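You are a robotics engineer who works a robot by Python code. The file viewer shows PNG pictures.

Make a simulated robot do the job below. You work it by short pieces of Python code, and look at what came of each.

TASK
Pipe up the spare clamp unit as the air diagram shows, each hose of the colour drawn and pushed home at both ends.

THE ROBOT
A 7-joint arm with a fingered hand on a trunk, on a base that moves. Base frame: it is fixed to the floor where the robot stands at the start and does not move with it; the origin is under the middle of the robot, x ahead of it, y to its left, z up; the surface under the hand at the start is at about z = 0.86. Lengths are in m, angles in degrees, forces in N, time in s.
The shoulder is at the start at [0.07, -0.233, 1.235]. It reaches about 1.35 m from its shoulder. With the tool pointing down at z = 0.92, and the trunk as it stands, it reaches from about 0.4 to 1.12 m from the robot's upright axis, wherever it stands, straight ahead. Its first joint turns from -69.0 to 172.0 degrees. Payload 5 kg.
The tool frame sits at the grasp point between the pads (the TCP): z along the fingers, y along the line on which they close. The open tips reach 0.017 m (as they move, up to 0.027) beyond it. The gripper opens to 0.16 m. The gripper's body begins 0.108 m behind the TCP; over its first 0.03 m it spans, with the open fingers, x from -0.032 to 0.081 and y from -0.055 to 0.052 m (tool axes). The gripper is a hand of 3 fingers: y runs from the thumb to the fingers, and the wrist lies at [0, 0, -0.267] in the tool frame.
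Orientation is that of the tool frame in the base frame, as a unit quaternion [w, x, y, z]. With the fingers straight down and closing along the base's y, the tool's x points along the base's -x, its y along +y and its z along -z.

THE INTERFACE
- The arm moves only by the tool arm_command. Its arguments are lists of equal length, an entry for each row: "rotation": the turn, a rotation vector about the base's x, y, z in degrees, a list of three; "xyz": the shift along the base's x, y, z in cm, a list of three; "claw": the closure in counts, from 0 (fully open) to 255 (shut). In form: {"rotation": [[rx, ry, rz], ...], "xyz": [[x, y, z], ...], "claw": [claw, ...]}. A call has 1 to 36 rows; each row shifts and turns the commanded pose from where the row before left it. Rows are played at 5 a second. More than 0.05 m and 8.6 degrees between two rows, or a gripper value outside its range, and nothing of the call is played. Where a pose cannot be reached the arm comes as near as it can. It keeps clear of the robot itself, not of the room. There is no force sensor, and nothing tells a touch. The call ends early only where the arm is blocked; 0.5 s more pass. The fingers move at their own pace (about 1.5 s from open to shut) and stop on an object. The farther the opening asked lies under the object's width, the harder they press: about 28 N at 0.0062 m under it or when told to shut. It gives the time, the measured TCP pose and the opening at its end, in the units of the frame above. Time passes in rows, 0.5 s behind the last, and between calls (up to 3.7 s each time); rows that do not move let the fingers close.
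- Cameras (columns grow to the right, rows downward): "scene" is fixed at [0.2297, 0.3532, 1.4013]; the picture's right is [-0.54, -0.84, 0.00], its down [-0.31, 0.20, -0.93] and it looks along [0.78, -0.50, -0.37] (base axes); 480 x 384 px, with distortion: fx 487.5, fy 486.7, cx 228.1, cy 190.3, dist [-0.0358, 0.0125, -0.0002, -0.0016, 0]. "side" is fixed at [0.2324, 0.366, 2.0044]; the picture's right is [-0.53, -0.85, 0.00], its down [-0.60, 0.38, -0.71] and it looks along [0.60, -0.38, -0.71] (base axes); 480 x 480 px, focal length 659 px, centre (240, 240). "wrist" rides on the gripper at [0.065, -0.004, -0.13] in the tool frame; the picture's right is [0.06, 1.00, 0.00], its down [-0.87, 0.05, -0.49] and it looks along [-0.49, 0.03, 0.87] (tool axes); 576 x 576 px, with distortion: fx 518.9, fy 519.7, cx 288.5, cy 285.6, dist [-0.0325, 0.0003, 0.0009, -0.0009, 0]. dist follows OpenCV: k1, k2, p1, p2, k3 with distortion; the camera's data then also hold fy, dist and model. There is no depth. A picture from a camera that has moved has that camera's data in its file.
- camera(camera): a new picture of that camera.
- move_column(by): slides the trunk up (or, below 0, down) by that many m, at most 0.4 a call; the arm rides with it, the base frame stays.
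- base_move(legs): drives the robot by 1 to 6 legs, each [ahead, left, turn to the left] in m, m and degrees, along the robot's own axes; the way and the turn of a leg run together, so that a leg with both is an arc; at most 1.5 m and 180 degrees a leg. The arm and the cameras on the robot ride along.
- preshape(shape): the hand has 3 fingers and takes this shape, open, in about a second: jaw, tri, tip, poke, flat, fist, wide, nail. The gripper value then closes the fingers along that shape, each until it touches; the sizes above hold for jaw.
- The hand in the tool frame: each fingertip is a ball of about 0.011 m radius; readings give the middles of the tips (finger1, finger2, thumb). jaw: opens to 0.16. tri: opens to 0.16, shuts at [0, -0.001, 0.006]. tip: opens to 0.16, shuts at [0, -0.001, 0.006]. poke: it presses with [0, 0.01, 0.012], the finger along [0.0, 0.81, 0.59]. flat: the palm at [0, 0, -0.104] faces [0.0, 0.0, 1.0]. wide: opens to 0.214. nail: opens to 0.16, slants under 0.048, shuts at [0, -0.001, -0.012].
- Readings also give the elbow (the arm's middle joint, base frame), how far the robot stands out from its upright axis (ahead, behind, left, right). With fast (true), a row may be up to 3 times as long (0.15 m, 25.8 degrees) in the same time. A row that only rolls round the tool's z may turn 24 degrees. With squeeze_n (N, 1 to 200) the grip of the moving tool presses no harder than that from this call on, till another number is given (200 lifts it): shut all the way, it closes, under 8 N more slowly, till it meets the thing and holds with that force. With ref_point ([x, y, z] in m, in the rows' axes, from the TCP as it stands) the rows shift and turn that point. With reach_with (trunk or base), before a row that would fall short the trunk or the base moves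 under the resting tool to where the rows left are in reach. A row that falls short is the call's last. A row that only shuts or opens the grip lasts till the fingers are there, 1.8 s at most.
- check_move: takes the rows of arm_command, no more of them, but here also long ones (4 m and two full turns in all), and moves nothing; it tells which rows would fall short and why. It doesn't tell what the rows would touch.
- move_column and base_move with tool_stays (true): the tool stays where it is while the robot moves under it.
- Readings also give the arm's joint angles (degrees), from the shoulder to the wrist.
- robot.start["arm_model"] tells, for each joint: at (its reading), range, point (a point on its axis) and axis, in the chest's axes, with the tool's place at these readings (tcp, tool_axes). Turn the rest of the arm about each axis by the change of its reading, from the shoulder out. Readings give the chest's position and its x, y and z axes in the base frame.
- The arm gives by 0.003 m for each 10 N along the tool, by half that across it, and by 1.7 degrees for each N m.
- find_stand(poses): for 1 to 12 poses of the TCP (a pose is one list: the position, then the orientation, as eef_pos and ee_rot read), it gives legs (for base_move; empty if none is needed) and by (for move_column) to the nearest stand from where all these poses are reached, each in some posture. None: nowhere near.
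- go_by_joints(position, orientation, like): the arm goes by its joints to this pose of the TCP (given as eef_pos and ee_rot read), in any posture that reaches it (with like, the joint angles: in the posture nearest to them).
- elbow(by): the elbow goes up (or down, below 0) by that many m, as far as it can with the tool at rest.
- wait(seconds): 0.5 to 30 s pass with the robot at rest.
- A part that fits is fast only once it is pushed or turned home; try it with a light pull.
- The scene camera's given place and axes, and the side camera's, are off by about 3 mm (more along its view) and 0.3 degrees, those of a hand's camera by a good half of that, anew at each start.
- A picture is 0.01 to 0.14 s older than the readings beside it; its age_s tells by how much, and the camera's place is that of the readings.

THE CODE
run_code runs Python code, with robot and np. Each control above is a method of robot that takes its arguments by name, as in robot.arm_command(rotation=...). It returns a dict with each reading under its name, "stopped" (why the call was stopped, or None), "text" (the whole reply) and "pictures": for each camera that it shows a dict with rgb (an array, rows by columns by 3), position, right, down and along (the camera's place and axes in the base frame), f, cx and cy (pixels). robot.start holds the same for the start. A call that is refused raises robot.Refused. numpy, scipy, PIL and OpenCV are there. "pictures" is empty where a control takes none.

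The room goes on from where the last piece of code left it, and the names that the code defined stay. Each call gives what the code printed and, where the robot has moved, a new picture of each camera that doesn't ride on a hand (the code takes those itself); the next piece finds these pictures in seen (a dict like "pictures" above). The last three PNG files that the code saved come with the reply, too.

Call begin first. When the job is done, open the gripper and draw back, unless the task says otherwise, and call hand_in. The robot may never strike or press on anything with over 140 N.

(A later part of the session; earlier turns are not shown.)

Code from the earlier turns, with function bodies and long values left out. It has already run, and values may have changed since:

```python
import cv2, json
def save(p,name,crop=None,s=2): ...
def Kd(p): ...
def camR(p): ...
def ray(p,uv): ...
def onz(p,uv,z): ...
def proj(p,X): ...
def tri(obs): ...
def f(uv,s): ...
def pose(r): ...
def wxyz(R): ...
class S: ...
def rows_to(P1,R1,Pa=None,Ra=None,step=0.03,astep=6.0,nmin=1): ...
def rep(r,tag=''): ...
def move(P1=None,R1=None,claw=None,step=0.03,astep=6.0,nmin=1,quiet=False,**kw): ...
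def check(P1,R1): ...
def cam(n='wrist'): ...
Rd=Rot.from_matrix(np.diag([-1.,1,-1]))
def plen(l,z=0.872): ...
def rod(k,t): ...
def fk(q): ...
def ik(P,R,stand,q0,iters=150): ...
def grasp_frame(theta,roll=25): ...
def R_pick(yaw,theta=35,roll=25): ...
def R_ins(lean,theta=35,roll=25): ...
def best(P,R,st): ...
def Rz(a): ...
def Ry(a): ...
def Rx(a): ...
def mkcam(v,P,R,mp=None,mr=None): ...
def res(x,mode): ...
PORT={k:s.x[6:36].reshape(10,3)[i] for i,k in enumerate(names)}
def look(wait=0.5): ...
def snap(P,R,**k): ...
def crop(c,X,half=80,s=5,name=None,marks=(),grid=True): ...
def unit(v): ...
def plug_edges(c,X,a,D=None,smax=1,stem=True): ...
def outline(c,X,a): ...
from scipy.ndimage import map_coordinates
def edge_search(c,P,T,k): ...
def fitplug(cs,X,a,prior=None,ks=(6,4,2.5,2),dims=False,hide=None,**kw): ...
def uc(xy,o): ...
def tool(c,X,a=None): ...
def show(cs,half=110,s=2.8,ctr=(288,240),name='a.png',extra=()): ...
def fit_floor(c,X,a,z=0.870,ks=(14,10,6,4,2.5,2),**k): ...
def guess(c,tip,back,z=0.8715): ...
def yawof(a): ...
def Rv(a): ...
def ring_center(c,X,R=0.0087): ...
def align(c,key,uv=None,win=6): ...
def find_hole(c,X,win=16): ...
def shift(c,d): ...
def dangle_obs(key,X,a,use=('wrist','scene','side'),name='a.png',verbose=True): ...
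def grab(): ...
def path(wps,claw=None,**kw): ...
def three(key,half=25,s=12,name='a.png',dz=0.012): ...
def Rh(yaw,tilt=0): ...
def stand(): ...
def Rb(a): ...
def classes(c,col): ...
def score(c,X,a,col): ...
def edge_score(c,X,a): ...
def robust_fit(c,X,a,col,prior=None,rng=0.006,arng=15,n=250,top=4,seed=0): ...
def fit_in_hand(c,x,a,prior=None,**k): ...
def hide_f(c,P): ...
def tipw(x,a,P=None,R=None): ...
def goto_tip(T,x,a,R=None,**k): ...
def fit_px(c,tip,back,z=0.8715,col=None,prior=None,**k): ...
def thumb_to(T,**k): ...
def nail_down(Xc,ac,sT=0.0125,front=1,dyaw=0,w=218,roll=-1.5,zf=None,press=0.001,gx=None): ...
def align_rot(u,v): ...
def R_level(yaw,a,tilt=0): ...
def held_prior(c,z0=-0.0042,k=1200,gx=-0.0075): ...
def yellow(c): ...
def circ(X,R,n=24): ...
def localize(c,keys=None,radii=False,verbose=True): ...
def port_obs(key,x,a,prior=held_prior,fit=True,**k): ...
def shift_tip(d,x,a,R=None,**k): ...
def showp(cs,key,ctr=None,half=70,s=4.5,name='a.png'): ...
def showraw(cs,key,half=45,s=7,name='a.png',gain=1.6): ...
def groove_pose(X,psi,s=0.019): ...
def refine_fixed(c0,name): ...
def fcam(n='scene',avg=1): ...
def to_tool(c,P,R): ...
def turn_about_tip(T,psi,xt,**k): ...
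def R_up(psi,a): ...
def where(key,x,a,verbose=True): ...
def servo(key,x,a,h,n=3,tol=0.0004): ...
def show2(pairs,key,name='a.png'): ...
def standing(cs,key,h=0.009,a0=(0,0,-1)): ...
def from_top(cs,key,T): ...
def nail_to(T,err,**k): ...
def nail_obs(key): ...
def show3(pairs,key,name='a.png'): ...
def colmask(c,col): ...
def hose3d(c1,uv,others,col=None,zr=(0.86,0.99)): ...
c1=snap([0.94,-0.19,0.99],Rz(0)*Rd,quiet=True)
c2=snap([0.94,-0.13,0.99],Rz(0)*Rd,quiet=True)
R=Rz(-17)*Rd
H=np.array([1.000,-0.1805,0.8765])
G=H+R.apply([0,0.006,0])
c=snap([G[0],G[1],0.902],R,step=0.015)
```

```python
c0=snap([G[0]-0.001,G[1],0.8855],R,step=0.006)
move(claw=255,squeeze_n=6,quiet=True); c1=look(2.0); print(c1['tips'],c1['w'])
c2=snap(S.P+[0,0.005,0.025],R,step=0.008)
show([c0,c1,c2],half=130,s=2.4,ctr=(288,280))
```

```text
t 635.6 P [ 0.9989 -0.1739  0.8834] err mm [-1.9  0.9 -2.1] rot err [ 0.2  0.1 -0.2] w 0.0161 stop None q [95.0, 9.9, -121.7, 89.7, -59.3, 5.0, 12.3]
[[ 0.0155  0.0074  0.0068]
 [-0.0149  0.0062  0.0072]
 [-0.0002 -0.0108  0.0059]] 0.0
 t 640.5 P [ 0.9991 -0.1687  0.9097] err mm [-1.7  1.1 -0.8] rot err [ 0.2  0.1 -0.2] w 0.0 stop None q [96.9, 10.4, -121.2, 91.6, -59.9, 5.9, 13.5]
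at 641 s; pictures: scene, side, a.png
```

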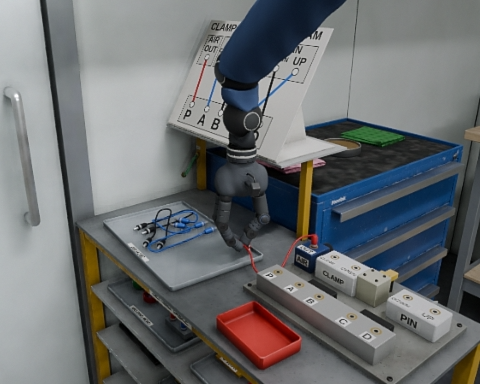

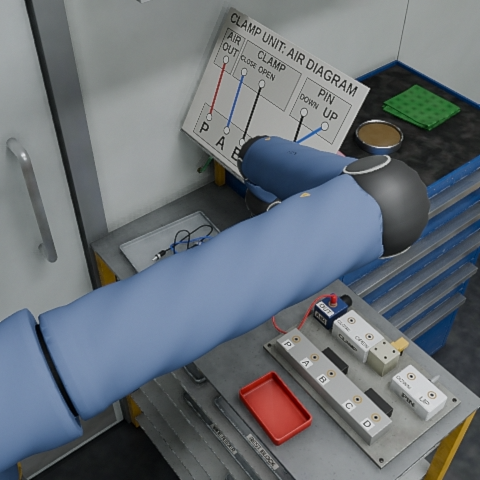

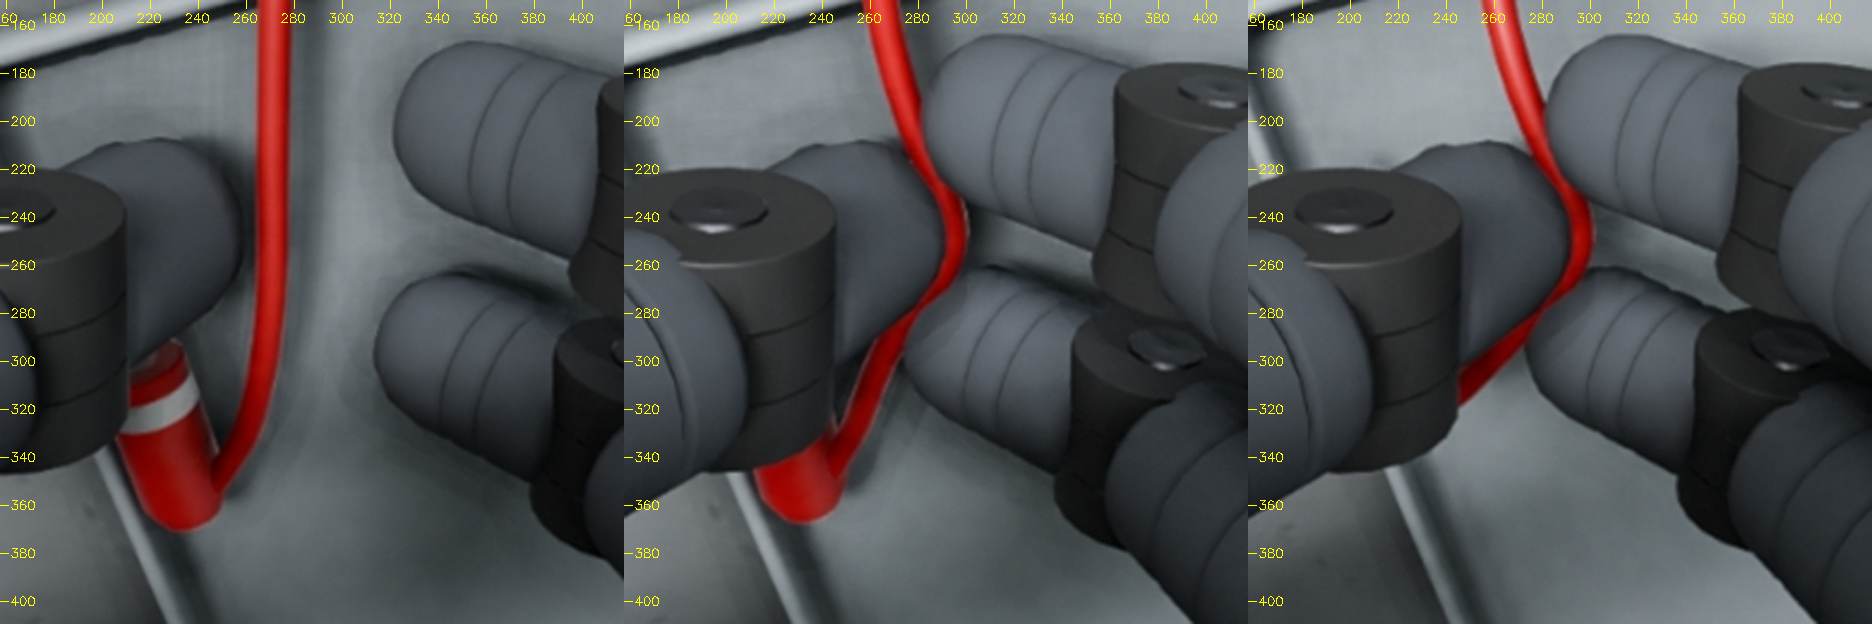

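```python
move([1.0,-0.165,0.955],step=0.012,quiet=True)
c=snap([1.025,-0.135,0.955],Rz(55)*Rd,step=0.012)
sc=fcam(); save(np.hstack([crop(c,(288,280),150,2.4),crop(sc,c['P']-[0,0,0.03],60,6)]),'a.png',s=1)
xD=np.array([-0.021,-0.0085,-0.006]); aD=unit([-0.88,-0.47,0])
def level_pose(key,yaw,tilt=0,h=0,x=xD,a=aD):
    R=R_level(yaw,a,tilt); return PORT[key]+[0,0,h]-R.apply(x+0.013*a),R
st=stand(); print(st)
for key,yaw in [('P',-75),('P',-30),('A',-30),('D',-30),('CLOSE',-10),('UP',-10)]:
    for dx in (0,-0.25,-0.5):
        s2=(st[0]+dx,st[1]+dx*0.0923,st[2],st[3]); b=best(*level_pose(key,yaw),s2)
        print(key,yaw,dx,None if b is None else (np.round(b[0]),round(b[2]),b[3][3],b[3][4]))
```

```text
t 645.2 P [ 1.0229 -0.1349  0.9538] err mm [-2.1  0.1 -1.2] rot err [ 0.3  0.3 -0.2] w 0.0 stop None q [105.9, 5.2, -128.5, 97.4, -51.9, 11.3, -48.9]
(0.8795, 0.5744, -84.7, 1.4363)
P -75 0 (array([  9.,  34., -58., 113.,  48., -18.,  80.]), 31, array([0.3773, 0.3675, 0.9655]), array([0.7545, 0.1763, 0.9156]))
P -75 -0.25 (array([  9.,   7., -59., 101.,  50., -15.,  62.]), 30, array([0.3773, 0.3576, 0.8865]), array([0.7629, 0.18  , 0.9191]))
P -75 -0.5 (array([ 17., -15., -70.,  74.,  61., -12.,  64.]), 8, array([0.3505, 0.2901, 0.9314]), array([0.762 , 0.181 , 0.9243]))
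P -30 0 (array([ -0.,  26., -10., 104., -39.,  11.,  87.]), 40, array([0.4189, 0.4288, 0.9321]), array([0.5506, 0.0248, 0.9588]))
P -30 -0.25 (array([ 13.,  23., -44., 103., -11.,  -1.,  88.]), 41, array([0.2266, 0.3008, 0.9314]), array([0.545 , 0.0184, 0.9414]))
P -30 -0.5 (array([ 31.,   8., -72.,  88.,  13.,  -8.,  93.]), 31, array([0.1383, 0.1421, 0.9623]), array([0.5429, 0.0129, 0.9319]))
A -30 0 (array([ -1.,  29.,  -7., 103., -41.,  15.,  88.]), 41, array([0.388 , 0.4326, 0.9475]), array([0.4982, 0.0217, 0.9647]))
A -30 -0.25 (array([ 12.,  27., -41., 104., -13.,   2.,  91.]), 40, array([0.1856, 0.312 , 0.9444]), array([0.4907, 0.0149, 0.9453]))
A -30 -0.5 (array([ 30.,  14., -71.,  92.,  12.,  -7.,  94.]), 37, array([0.0859, 0.1459, 0.965 ]), array([0.4875, 0.0079, 0.9328]))
D -30 0 (array([ 25.,  66., -65.,  96.,  18.,  35., 121.]), 48, array([0.1695, 0.3211, 1.2145]), array([0.3604, 0.0294, 0.9701]))
D -30 -0.25 (array([  0.,  25., -12., 104., -38.,   9.,  87.]), 40, array([0.1843, 0.4026, 0.9255]), array([0.3269, 0.0025, 0.9556]))
D -30 -0.5 (array([ 29.,  30., -70., 102.,  11.,  -2., 100.]), 42, array([-0.0648,  0.1621,  1.0038]), array([ 0.3219, -0.0041,  0.9396]))
CLOSE -10 0 (array([ 38.,  45., -58.,  80., -20.,  44., 106.]), 64, array([0.3103, 0.178 , 1.1227]), array([ 0.5106, -0.1768,  0.9989]))
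CLOSE -10 -0.25 (array([ 39.,  29., -61.,  81., -18.,  27., 104.]), 52, array([0.1965, 0.1072, 1.0589]), array([ 0.4913, -0.1907,  0.9833]))
CLOSE -10 -0.5 (array([ 42.,   8., -64.,  69., -16.,  18.,  99.]), 31, array([0.1451, 0.0507, 1.0339]), array([ 0.4837, -0.2005,  0.9743]))
UP -10 0 (array([ 41.,  52., -59.,  65., -28.,  64.,  99.]), 51, array([0.2587, 0.1932, 1.1734]), array([ 0.3207, -0.1964,  1.0131]))
UP -10 -0.25 (array([ 38.,  43., -59.,  80., -19.,  42., 105.]), 64, array([0.0763, 0.1483, 1.1122]), array([ 0.291 , -0.199 ,  0.9915]))
UP -10 -0.5 (array([ 39.,  26., -61.,  80., -18.,  26., 103.]), 49, array([-0.028 ,  0.0787,  1.0507]), array([ 0.2733, -0.2129,  0.9765]))
at 646 s; pictures: scene, side, a.png
```

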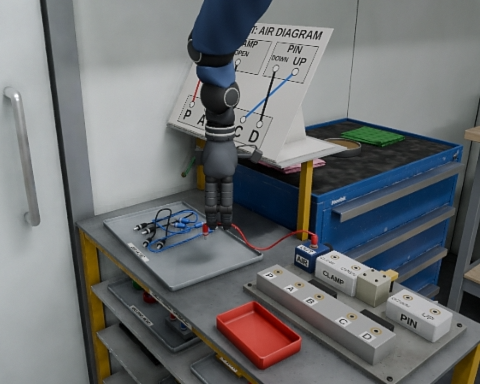

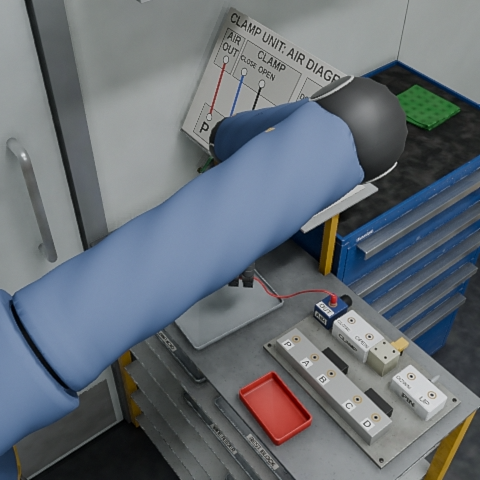

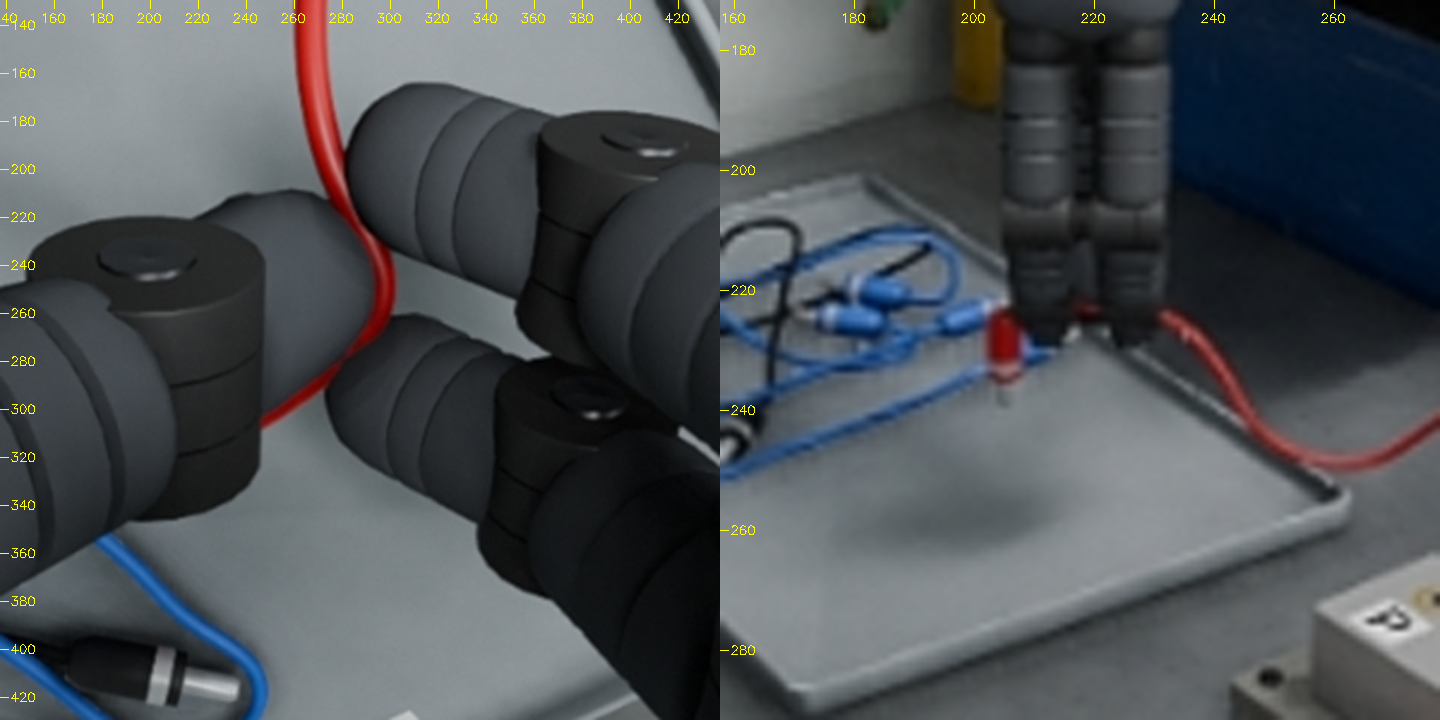

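```python
path([([1.035,-0.120,0.945],None,0.012),([1.035,-0.120,0.915],None,0.008),([1.015,-0.128,0.902],None,0.006),([0.998,-0.135,0.889],None,0.006)])
c=look(); sc=fcam(); im=[crop(c,(288,280),150,2.4),crop(sc,c['P']-[0,0,0.01],60,6)]
move(claw=215,quiet=True); robot.wait(seconds=1.5)
move(S.P+[0,0,0.03],step=0.01,quiet=True)
c=snap([1.04,-0.125,0.96],Rz(35)*Rd,claw=150); im.append(crop(c,(288,288),180,2))
save(np.hstack(im),'a.png',s=1)
```

```text
t 649.2 P [ 0.9954 -0.1343  0.8866] err mm [-2.6  0.7 -2.4] rot err [ 0.3  0.3 -0.5] w 0.0 stop None q [99.8, 7.6, -128.9, 96.0, -52.1, 6.1, -52.3]
 t 655.1 P [ 1.0391 -0.1248  0.9589] err mm [-0.9  0.2 -1.1] rot err [ 0.1  0.  -0.2] w 0.0654 stop None q [102.0, 6.9, -121.5, 97.0, -59.0, 8.2, -30.5]
at 656 s; pictures: scene, side
```

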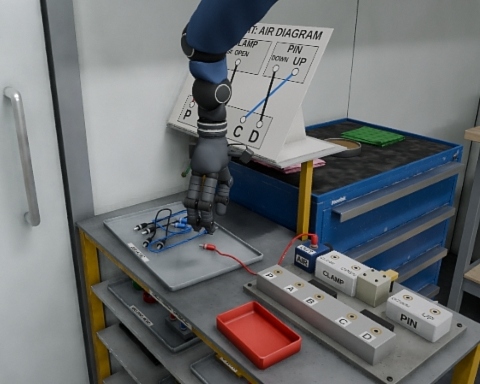

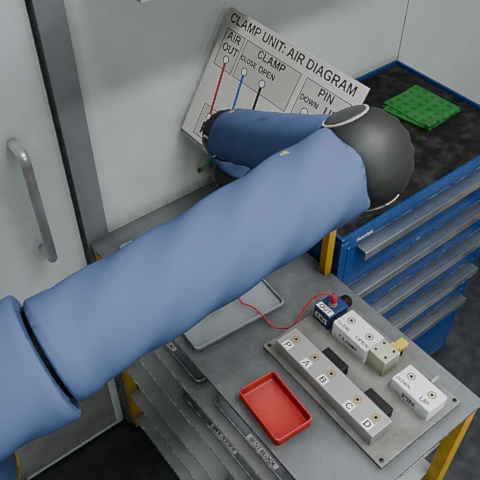

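```python
robot.preshape(shape='nail'); S.claw=0
move(claw=150,quiet=True); c=look(1.0)
crop(c,(288,288),180,3,'b.png')
import os; print(os.getcwd(), os.listdir('.'))
```

```text
/workdir/runs/start0 ['now.json', '.link', '.new', 'a.png', '.mark', 'c.png', '.shown', 'printed.txt', 'pics', 'b.png']
at 660 s; pictures: scene, side, b.png
```

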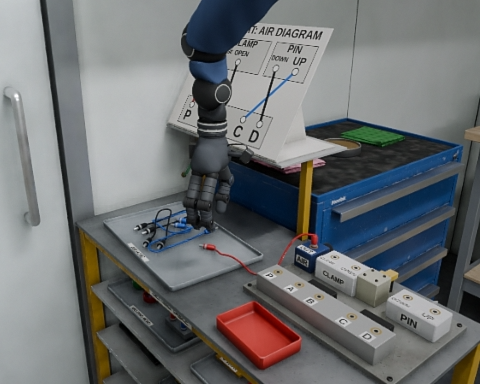

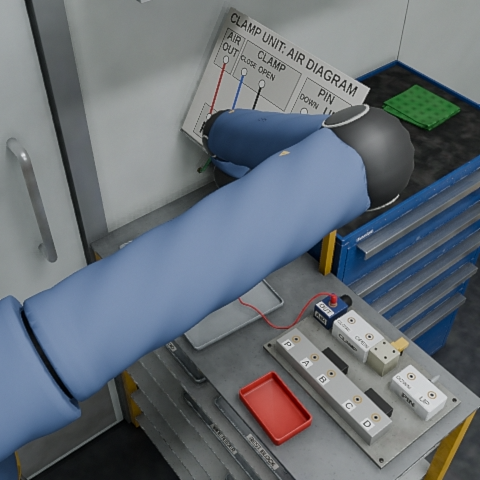

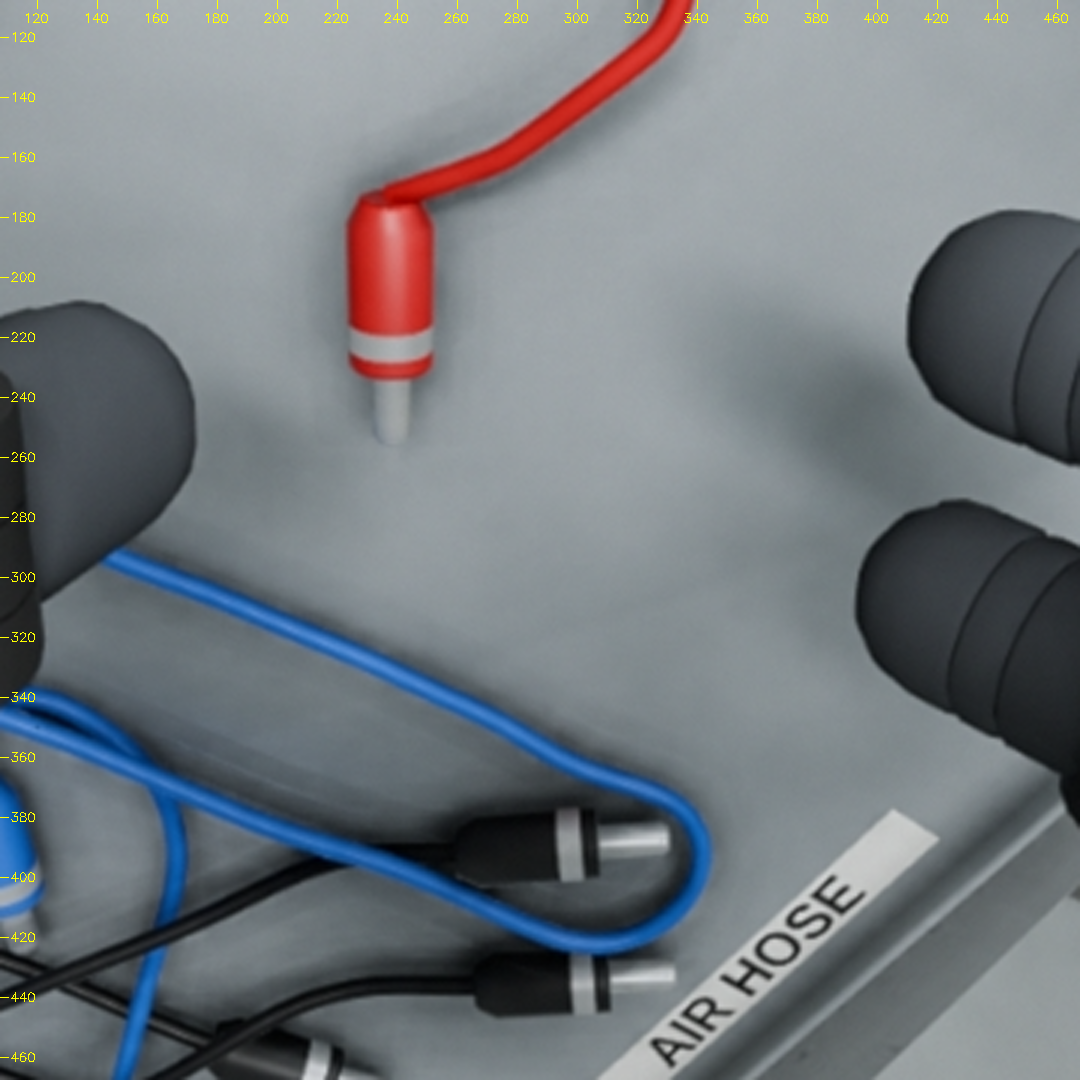

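```python
S.col='red'
X,a=fit_px(c,(238,256),(238,173),prior=lambda X,a:[(X[2]-0.8715)*500,a[2]*10])
c0,x,a0=nail_down(X,a,sT=0.0165,front=2,dyaw=22,w=203,zf=0.8655)
show([c0],half=130,s=3,ctr=(288,280),name='b.png')
```

```text
plug [ 1.0754 -0.1267  0.8724] [ 0.8093  0.5834 -0.0682] yaw 35.8 score 5.41
plug world [ 1.0748 -0.1281  0.8726] [ 0.796   0.6018 -0.0643] tool [-0.022  -0.0083  0.0073] [-0.9346 -0.3517  0.0526] score 5.36
corr [ 0.0007 -0.0016  0.    ]
 t 667.1 P [ 1.0564 -0.143   0.8618] err mm [-1.5  0.7 -2.7] rot err [-0.   0.2 -0.3] w 0.0337 stop None q [97.2, 0.7, -128.9, 87.9, -52.9, 9.0, -54.7]
plug world [ 1.0763 -0.1299  0.8724] [ 0.7984  0.5993 -0.0573] tool [-0.0221 -0.0088 -0.0089] [-0.9341 -0.3539  0.0461] score 5.42
at 668 s; pictures: scene, side, b.png
```

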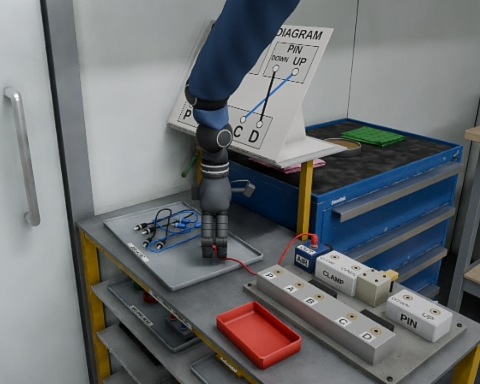

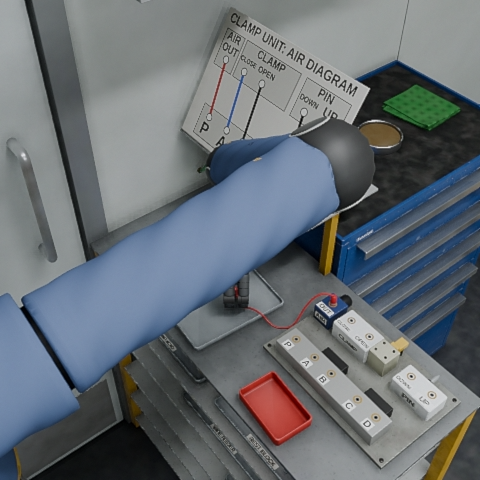

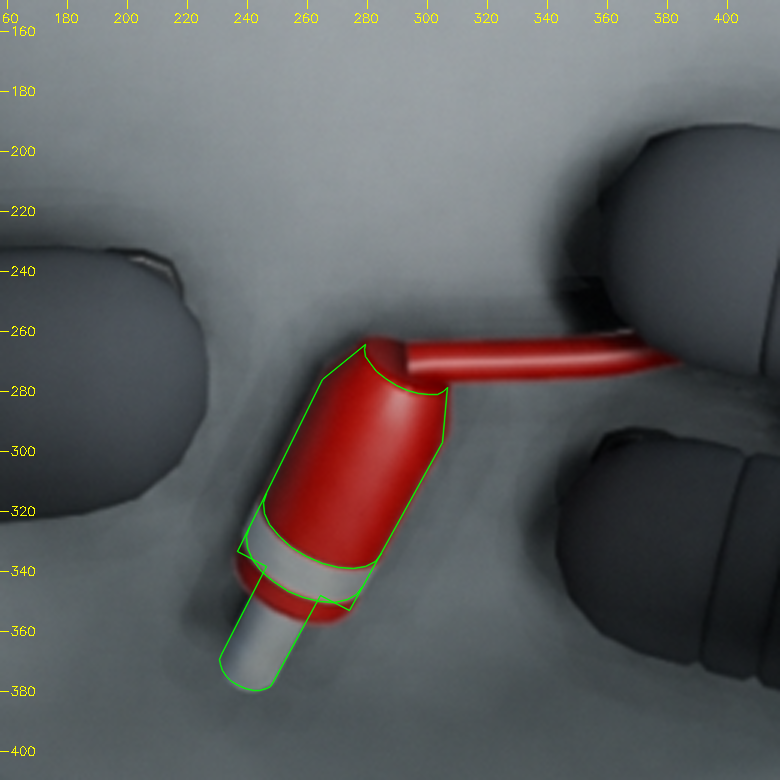

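```python
def close_lift(x,a,sq=8,dz=0.04):
    move(claw=255,squeeze_n=sq,quiet=True); c1=look(2.0); print('tips',c1['tips'].ravel(),c1['w'])
    move(S.P+[0,0,0.016],step=0.004,quiet=True); c2=snap(S.P+[0,0,dz-0.016],S.R,step=0.008,quiet=True); print('tips',c2['tips'].ravel(),c2['w'])
    x,a=fit_in_hand(c2,xD,aD,prior=held_prior(c2,-0.0058),rng=0.003,arng=8)
    show([c1,c2],half=110,s=3.5,ctr=(280,300),name='b.png'); return x,a
x,a=close_lift(x,a0)
```

```text
tips [ 0.0143  0.0002 -0.013  -0.0157  0.0061 -0.0111  0.0004 -0.0179 -0.013 ] 0.0001
tips [ 0.0143  0.0002 -0.013  -0.0146  0.007  -0.01    0.0004 -0.0179 -0.013 ] 0.0001
plug world [ 1.0796 -0.1329  0.9079] [ 0.8927  0.449  -0.0374] tool [-0.0211 -0.0137 -0.0054] [-0.8573 -0.5143  0.0209] score 4.33
at 674 s; pictures: scene, side, b.png
```

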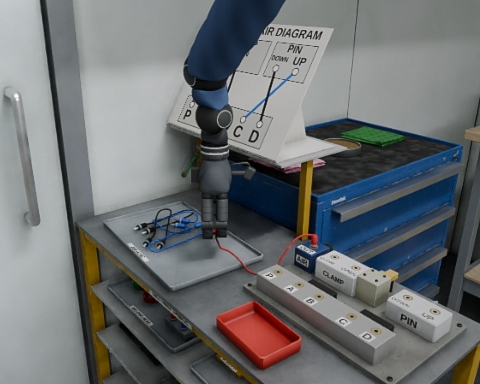

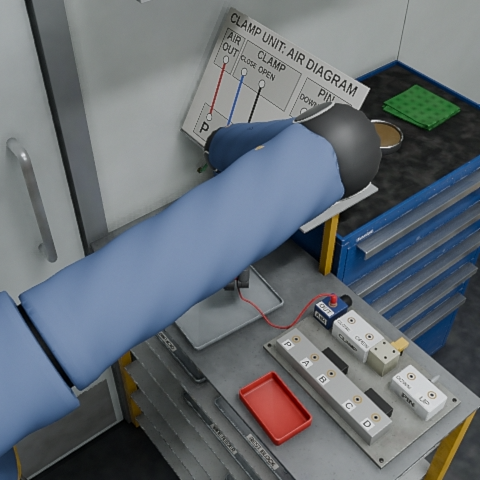

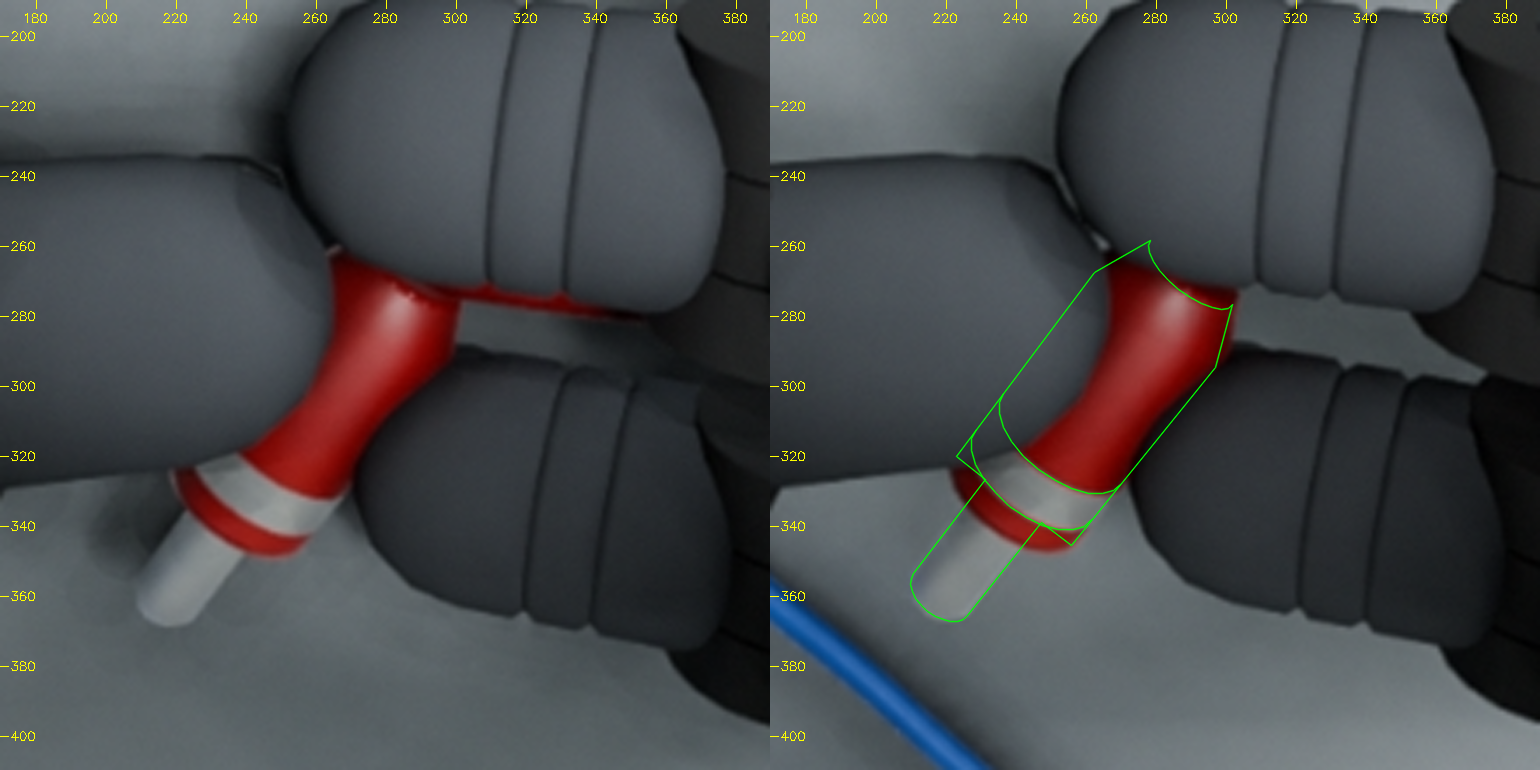

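```python
move([1.03,-0.135,0.96],step=0.015,quiet=True)
move([0.93,-0.13,1.01],Rz(0)*Rd,step=0.02,quiet=True)
move([0.91,-0.13,1.01],Rz(-80)*Rd,step=0.02)
Pl,Rl=level_pose('P',-30,3,0.05,x,a); print(Pl)
print(check(Pl,Rl))
c=look(); x,a=fit_in_hand(c,x,a,prior=held_prior(c,-0.0058),rng=0.002,arng=6); show([c],half=150,s=2.5,ctr=(280,300),name='b.png')
```

```text
t 681.2 P [ 0.9088 -0.1283  1.0079] err mm [-1.2  1.7 -2.1] rot err [ 0.4 -0.3  0.1] w 0.0001 stop None q [99.7, 23.5, -111.8, 106.1, -70.3, 3.7, 76.8]
[ 0.8574 -0.1648  0.9953]
every row is in reach
fingertips at the last pose, as now bent (base frame): [[0.848, -0.151, 1.007], [0.84, -0.171, 0.984], [0.852, -0.145, 0.985]]
plug world [ 0.8988 -0.1526  1.0146] [-0.3791 -0.9251 -0.0213] tool [-0.0208 -0.0137 -0.0055] [-0.8472 -0.5308  0.0209] score 4.4
at 682 s; pictures: scene, side, b.png
```

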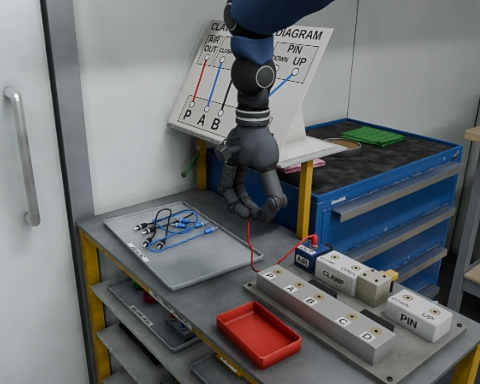

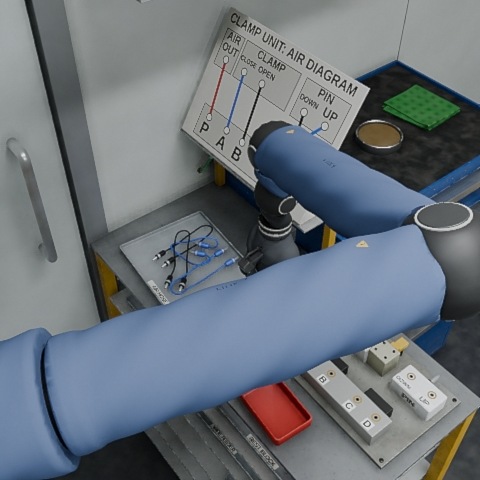

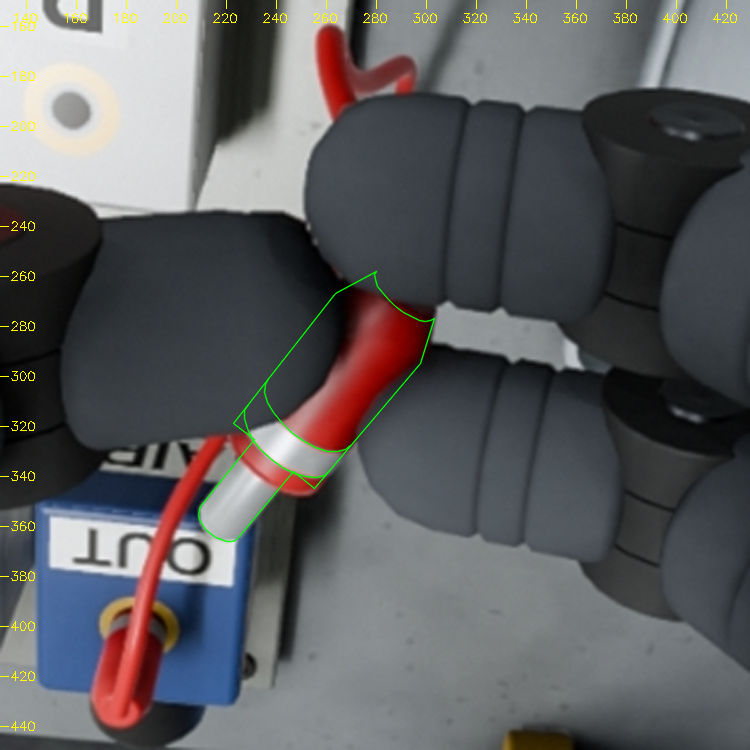

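```python
Pl,Rl=level_pose('P',-30,3,0.06,x,a)
move(Pl,Rl,step=0.02,astep=5)
c,x,a,e=port_obs('P',x,a,prior=lambda c:held_prior(c,-0.0058))
showp([c],'P',ctr=(288,330),half=200,s=2,name='b.png')
print(S.last['text'])
```

```text
t 687.3 P [ 0.8558 -0.1629  1.0042] err mm [-1.8  1.6 -0.9] rot err [ 0.  -0.4 -0.1] w 0.0001 stop None q [46.2, 59.0, -87.6, 112.3, 19.4, 6.9, 114.3]
plug world [ 0.8501 -0.1599  0.9803] [-0.0407  0.0258 -0.9988] tool [-0.0204 -0.0136 -0.0058] [-0.8476 -0.5306 -0.0011] score 4.26
localize ['CLOSE', 'OUT', 'P'] d mm [-2.9 -0.5 -2.3] rot [-0.03  0.01  0.04] res 0.04 
tip-hole mm [-4.9  0.4 57.5] axis [-0.0409  0.0253 -0.9988]
time: 687.8
eef_pos: [0.8557, -0.1629, 1.0044]
ee_rot: [0.356, 0.723, 0.01, 0.592]
gripper_width: 0.0001
shape: nail
fingertips: [[0.0149, 0.0002, -0.0143], [-0.0146, 0.007, -0.01], [0.0001, -0.0172, -0.0133]]
joint angles: [46.2, 59.0, -87.6, 112.3, 19.5, 6.9, 114.3]
elbow: [0.2189, 0.2141, 1.2137]
trunk travel left (down, up): [-0.826, 0.114]
robot x, y, heading: [0.8793, 0.582, -84.7]
stands out: [0.777, 0.28, 0.28, 0.787]
chest position: [0.8758, 0.5758, 1.4343]
chest axes: [[0.092, -0.9957, -0.0033], [0.9957, 0.092, 0.0049], [-0.0045, -0.0037, 1.0]]
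at 688 s; pictures: scene, side, b.png
```

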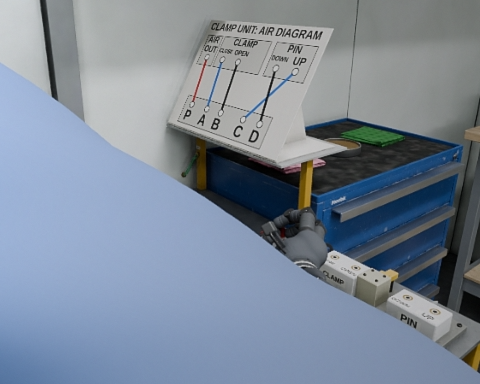

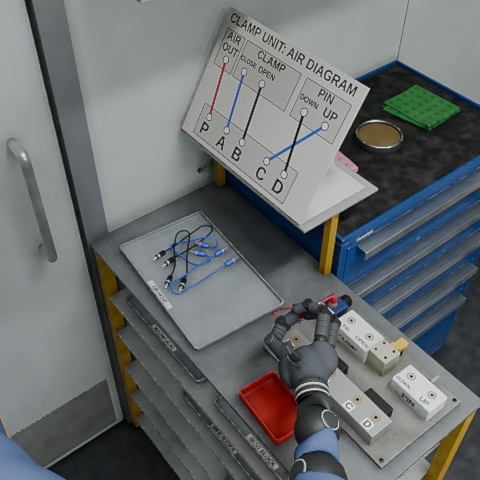

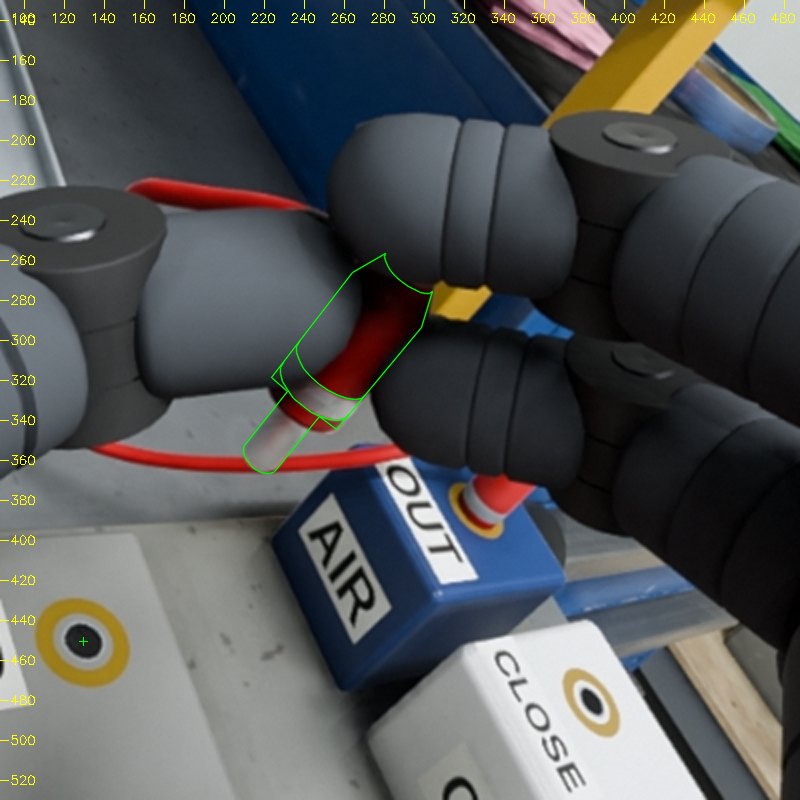

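```python
move(S.P+np.array([0,0,0.015])-e,step=0.01,quiet=True)
c1,e=where('P',x,a)
c2,e=servo('P',x,a,0.002)
sd=fcam('side')
save(np.hstack([crop(v,(240,360),70,4.5,marks=outline(v,*v['fit'])+[PORT['P']]) for v in (c1,c2)]+[crop(sd,PORT['P']+[-0.07,0.04,0.02],70,4.5)]),'b.png',s=1)
print([onz(sd,u,0.885) for u in [(272,372),(311,422),(280,442),(240,390)]])
```

```text
localize ['CLOSE', 'P'] d mm [-2.5 -1.4 -1.4] rot [0.   0.04 0.  ] res 0.02 
  tip-hole mm [ 1.  -1.8 15.4] axis [-0.0423  0.025  -0.9988] tips [ 0.0149  0.0002 -0.0143 -0.0146  0.007  -0.01    0.0001 -0.0172 -0.0133]
localize ['CLOSE', 'P'] d mm [-2.5 -1.4 -1.4] rot [0.   0.04 0.01] res 0.03 
  tip-hole mm [ 0.9 -1.8 15.5] axis [-0.0422  0.025  -0.9988] tips [ 0.0149  0.0002 -0.0143 -0.0146  0.007  -0.01    0.0001 -0.0172 -0.0133]
localize ['A', 'P'] d mm [-2.1 -0.8 -1.5] rot [ 0.01 -0.03 -0.15] res 0.04 
  tip-hole mm [0.3 0.  1.5] axis [-0.0408  0.0263 -0.9988] tips [ 0.0149  0.0002 -0.0143 -0.0146  0.007  -0.01    0.0001 -0.0172 -0.0133]
[array([ 0.8232, -0.0835,  0.885 ]), array([ 0.6932, -0.0837,  0.885 ]), array([ 0.6906, -0.0115,  0.885 ]), array([ 0.8221, -0.0075,  0.885 ])]
at 695 s; pictures: scene, side, b.png
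```

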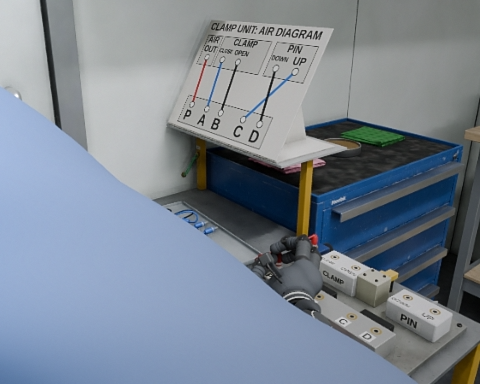

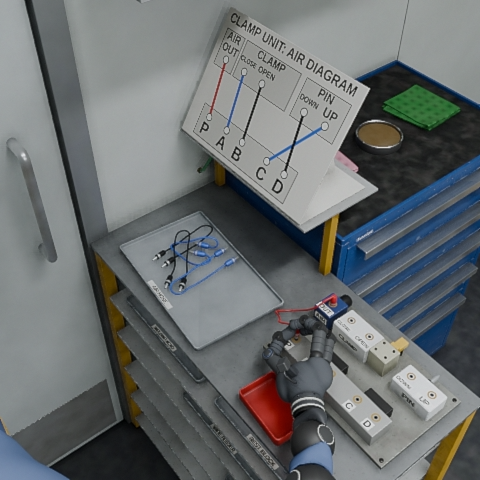

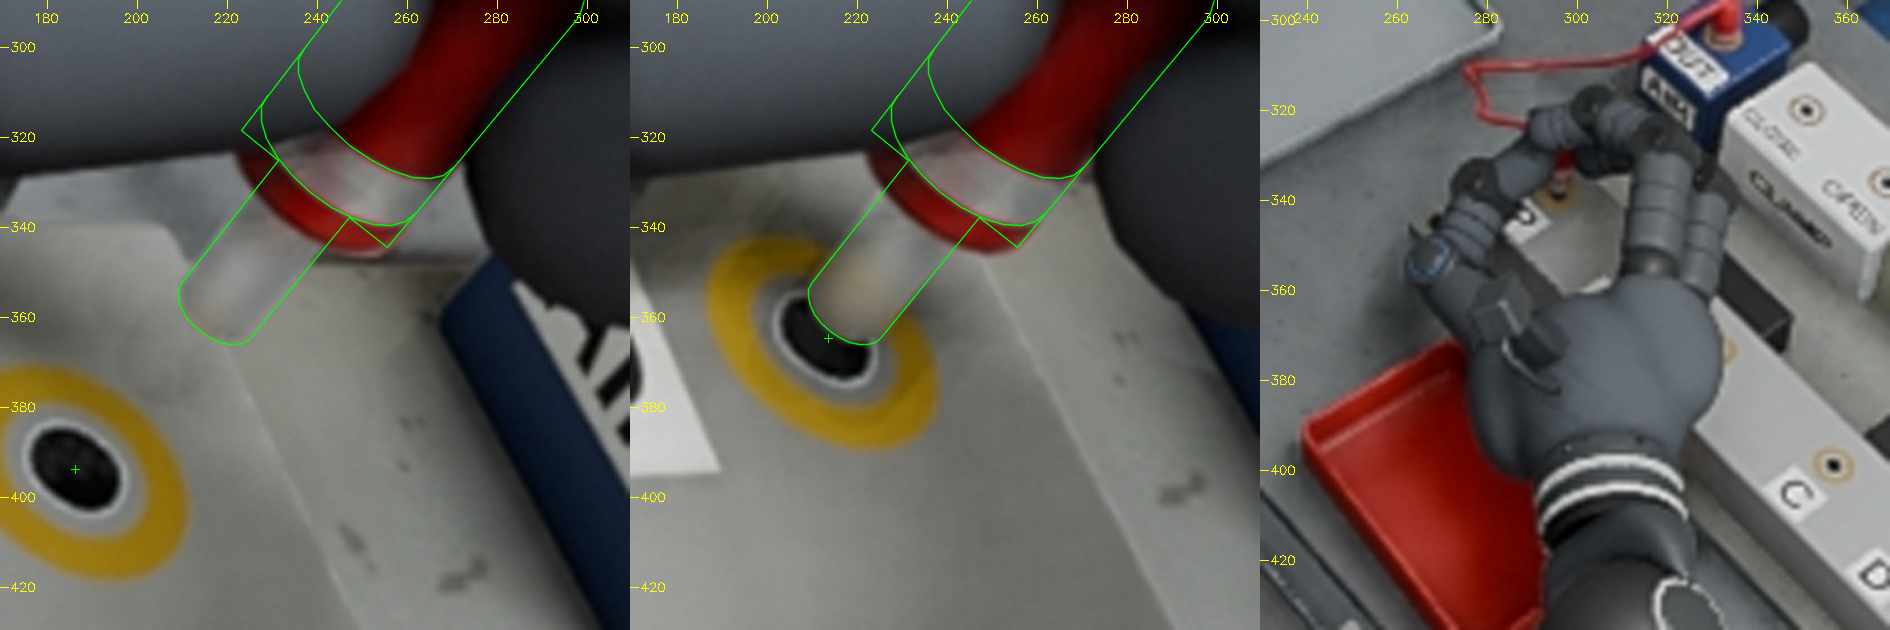

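```python
def push(key,x,a,dzs,fit=True,name='b.png',**k):
    cs=[]
    for dz in dzs:
        d=np.array([0,0,-dz]) if np.isscalar(dz) else np.array(dz)
        move(S.P+d,step=0.002,quiet=True,**k); c=look(0.5)
        c['ft']=(x,a); c=localize(c,verbose=False); X,A=c['fit']; e=X+0.013*A-PORT[key]
        lag=c['P']-S.P
        print('rigid tip-hole',np.round(e*1e3,1),'lag',np.round(lag*1e3,1),'rot',np.round(np.degrees((c['R']*S.R.inv()).as_rotvec()),1),'tips',np.round(c['tips'].ravel()*1e3,1),c.get('used'))
        cs.append(c)
    ctr=proj(cs[0],cs[0]['fit'][0])
    save(np.hstack([crop(v,ctr,55,min(5,17/len(cs)),marks=outline(v,*v['fit'])+[PORT[key]]) for v in cs]),name,s=1); return cs
cs=push('P',x,a,[0.002,0.002,0.002])
```

```text
rigid tip-hole [ 0.5  0.6 -1. ] lag [-3.2 -1.2 -3.4] rot [-0.  -0.3 -0.2] tips [ 14.9   0.2 -14.3 -14.6   7.  -10.    0.1 -17.2 -13.3] ['A', 'P']
rigid tip-hole [ 0.7  0.7 -2.7] lag [-3.  -1.1 -3. ] rot [-0.  -0.2 -0.1] tips [ 14.9   0.2 -14.3 -14.6   7.  -10.    0.1 -17.2 -13.3] ['A']
rigid tip-hole [ 0.7  0.2 -4.2] lag [-3.1 -1.5 -2.6] rot [ 0.  -0.3 -0.1] tips [ 14.9   0.2 -14.3 -14.6   7.  -10.    0.1 -17.2 -13.3] ['A', 'P']
at 698 s; pictures: scene, side, b.png
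```

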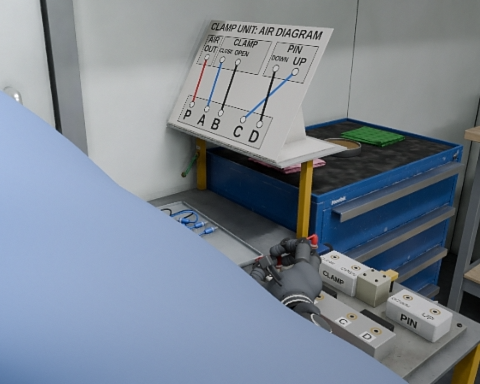

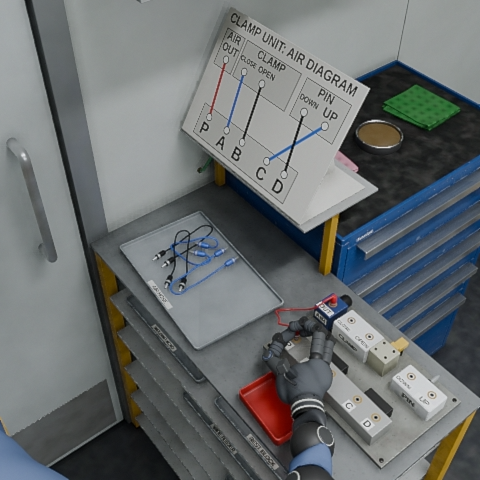

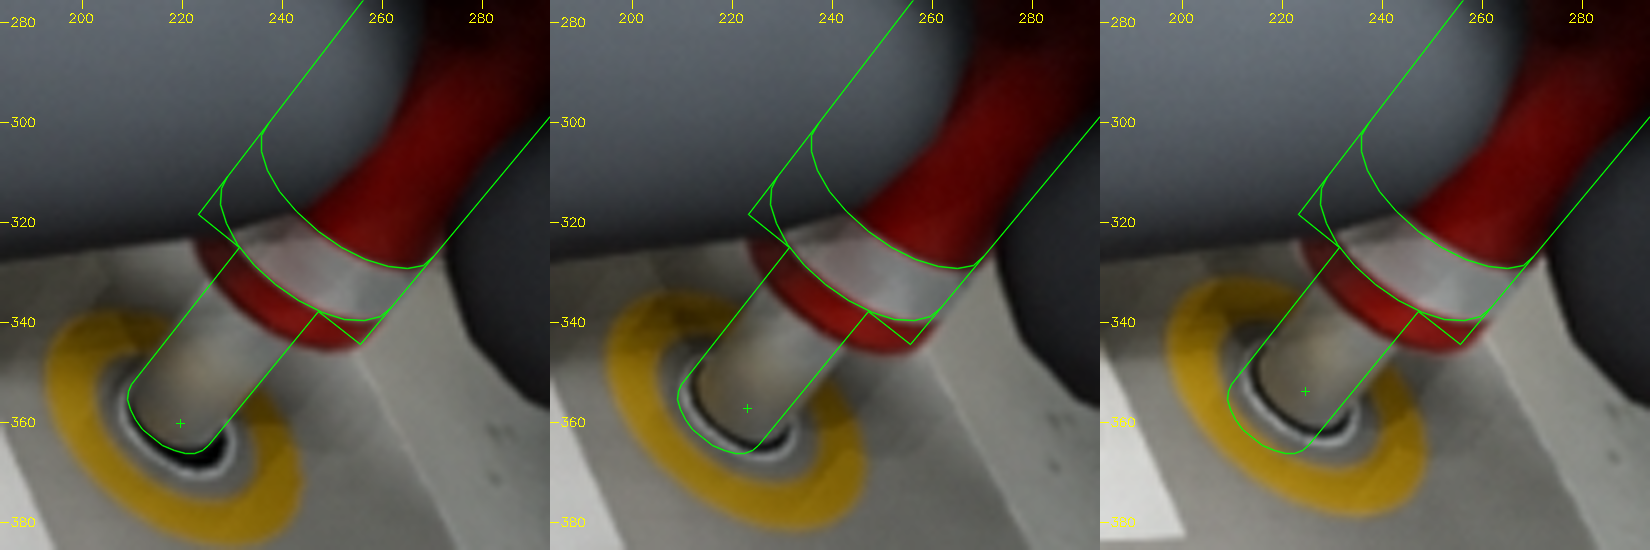

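```python
cs=push('P',x,a,[[-0.0003,0,-0.002],0.002,0.002,0.002],squeeze_n=12)
```

```text
rigid tip-hole [ 0.8  0.8 -5.2] lag [-2.6 -1.1 -1.5] rot [ 0.1 -0.3 -0.1] tips [ 15.3  -1.6 -14.  -14.6   7.  -10.    0.4 -16.2 -12.7] ['A']
rigid tip-hole [ 0.9  0.8 -5.6] lag [-2.5 -1.1 -0. ] rot [ 0.2 -0.3 -0.1] tips [ 15.3  -1.6 -14.  -15.2   7.7  -9.9   0.4 -16.2 -12.7] ['A']
rigid tip-hole [ 0.9  1.3 -5.8] lag [-2.6 -0.7  1.9] rot [ 0.3 -0.3 -0. ] tips [ 15.3  -1.6 -14.  -15.2   7.7  -9.9   0.4 -16.2 -12.7] ['A']
rigid tip-hole [ 1.2  1.5 -6.7] lag [-2.2 -0.6  2.9] rot [ 0.5 -0.3  0. ] tips [ 15.3  -1.6 -14.  -15.2   7.7  -9.9   0.4 -14.4 -13. ] ['A']
at 702 s; pictures: scene, side, b.png
```

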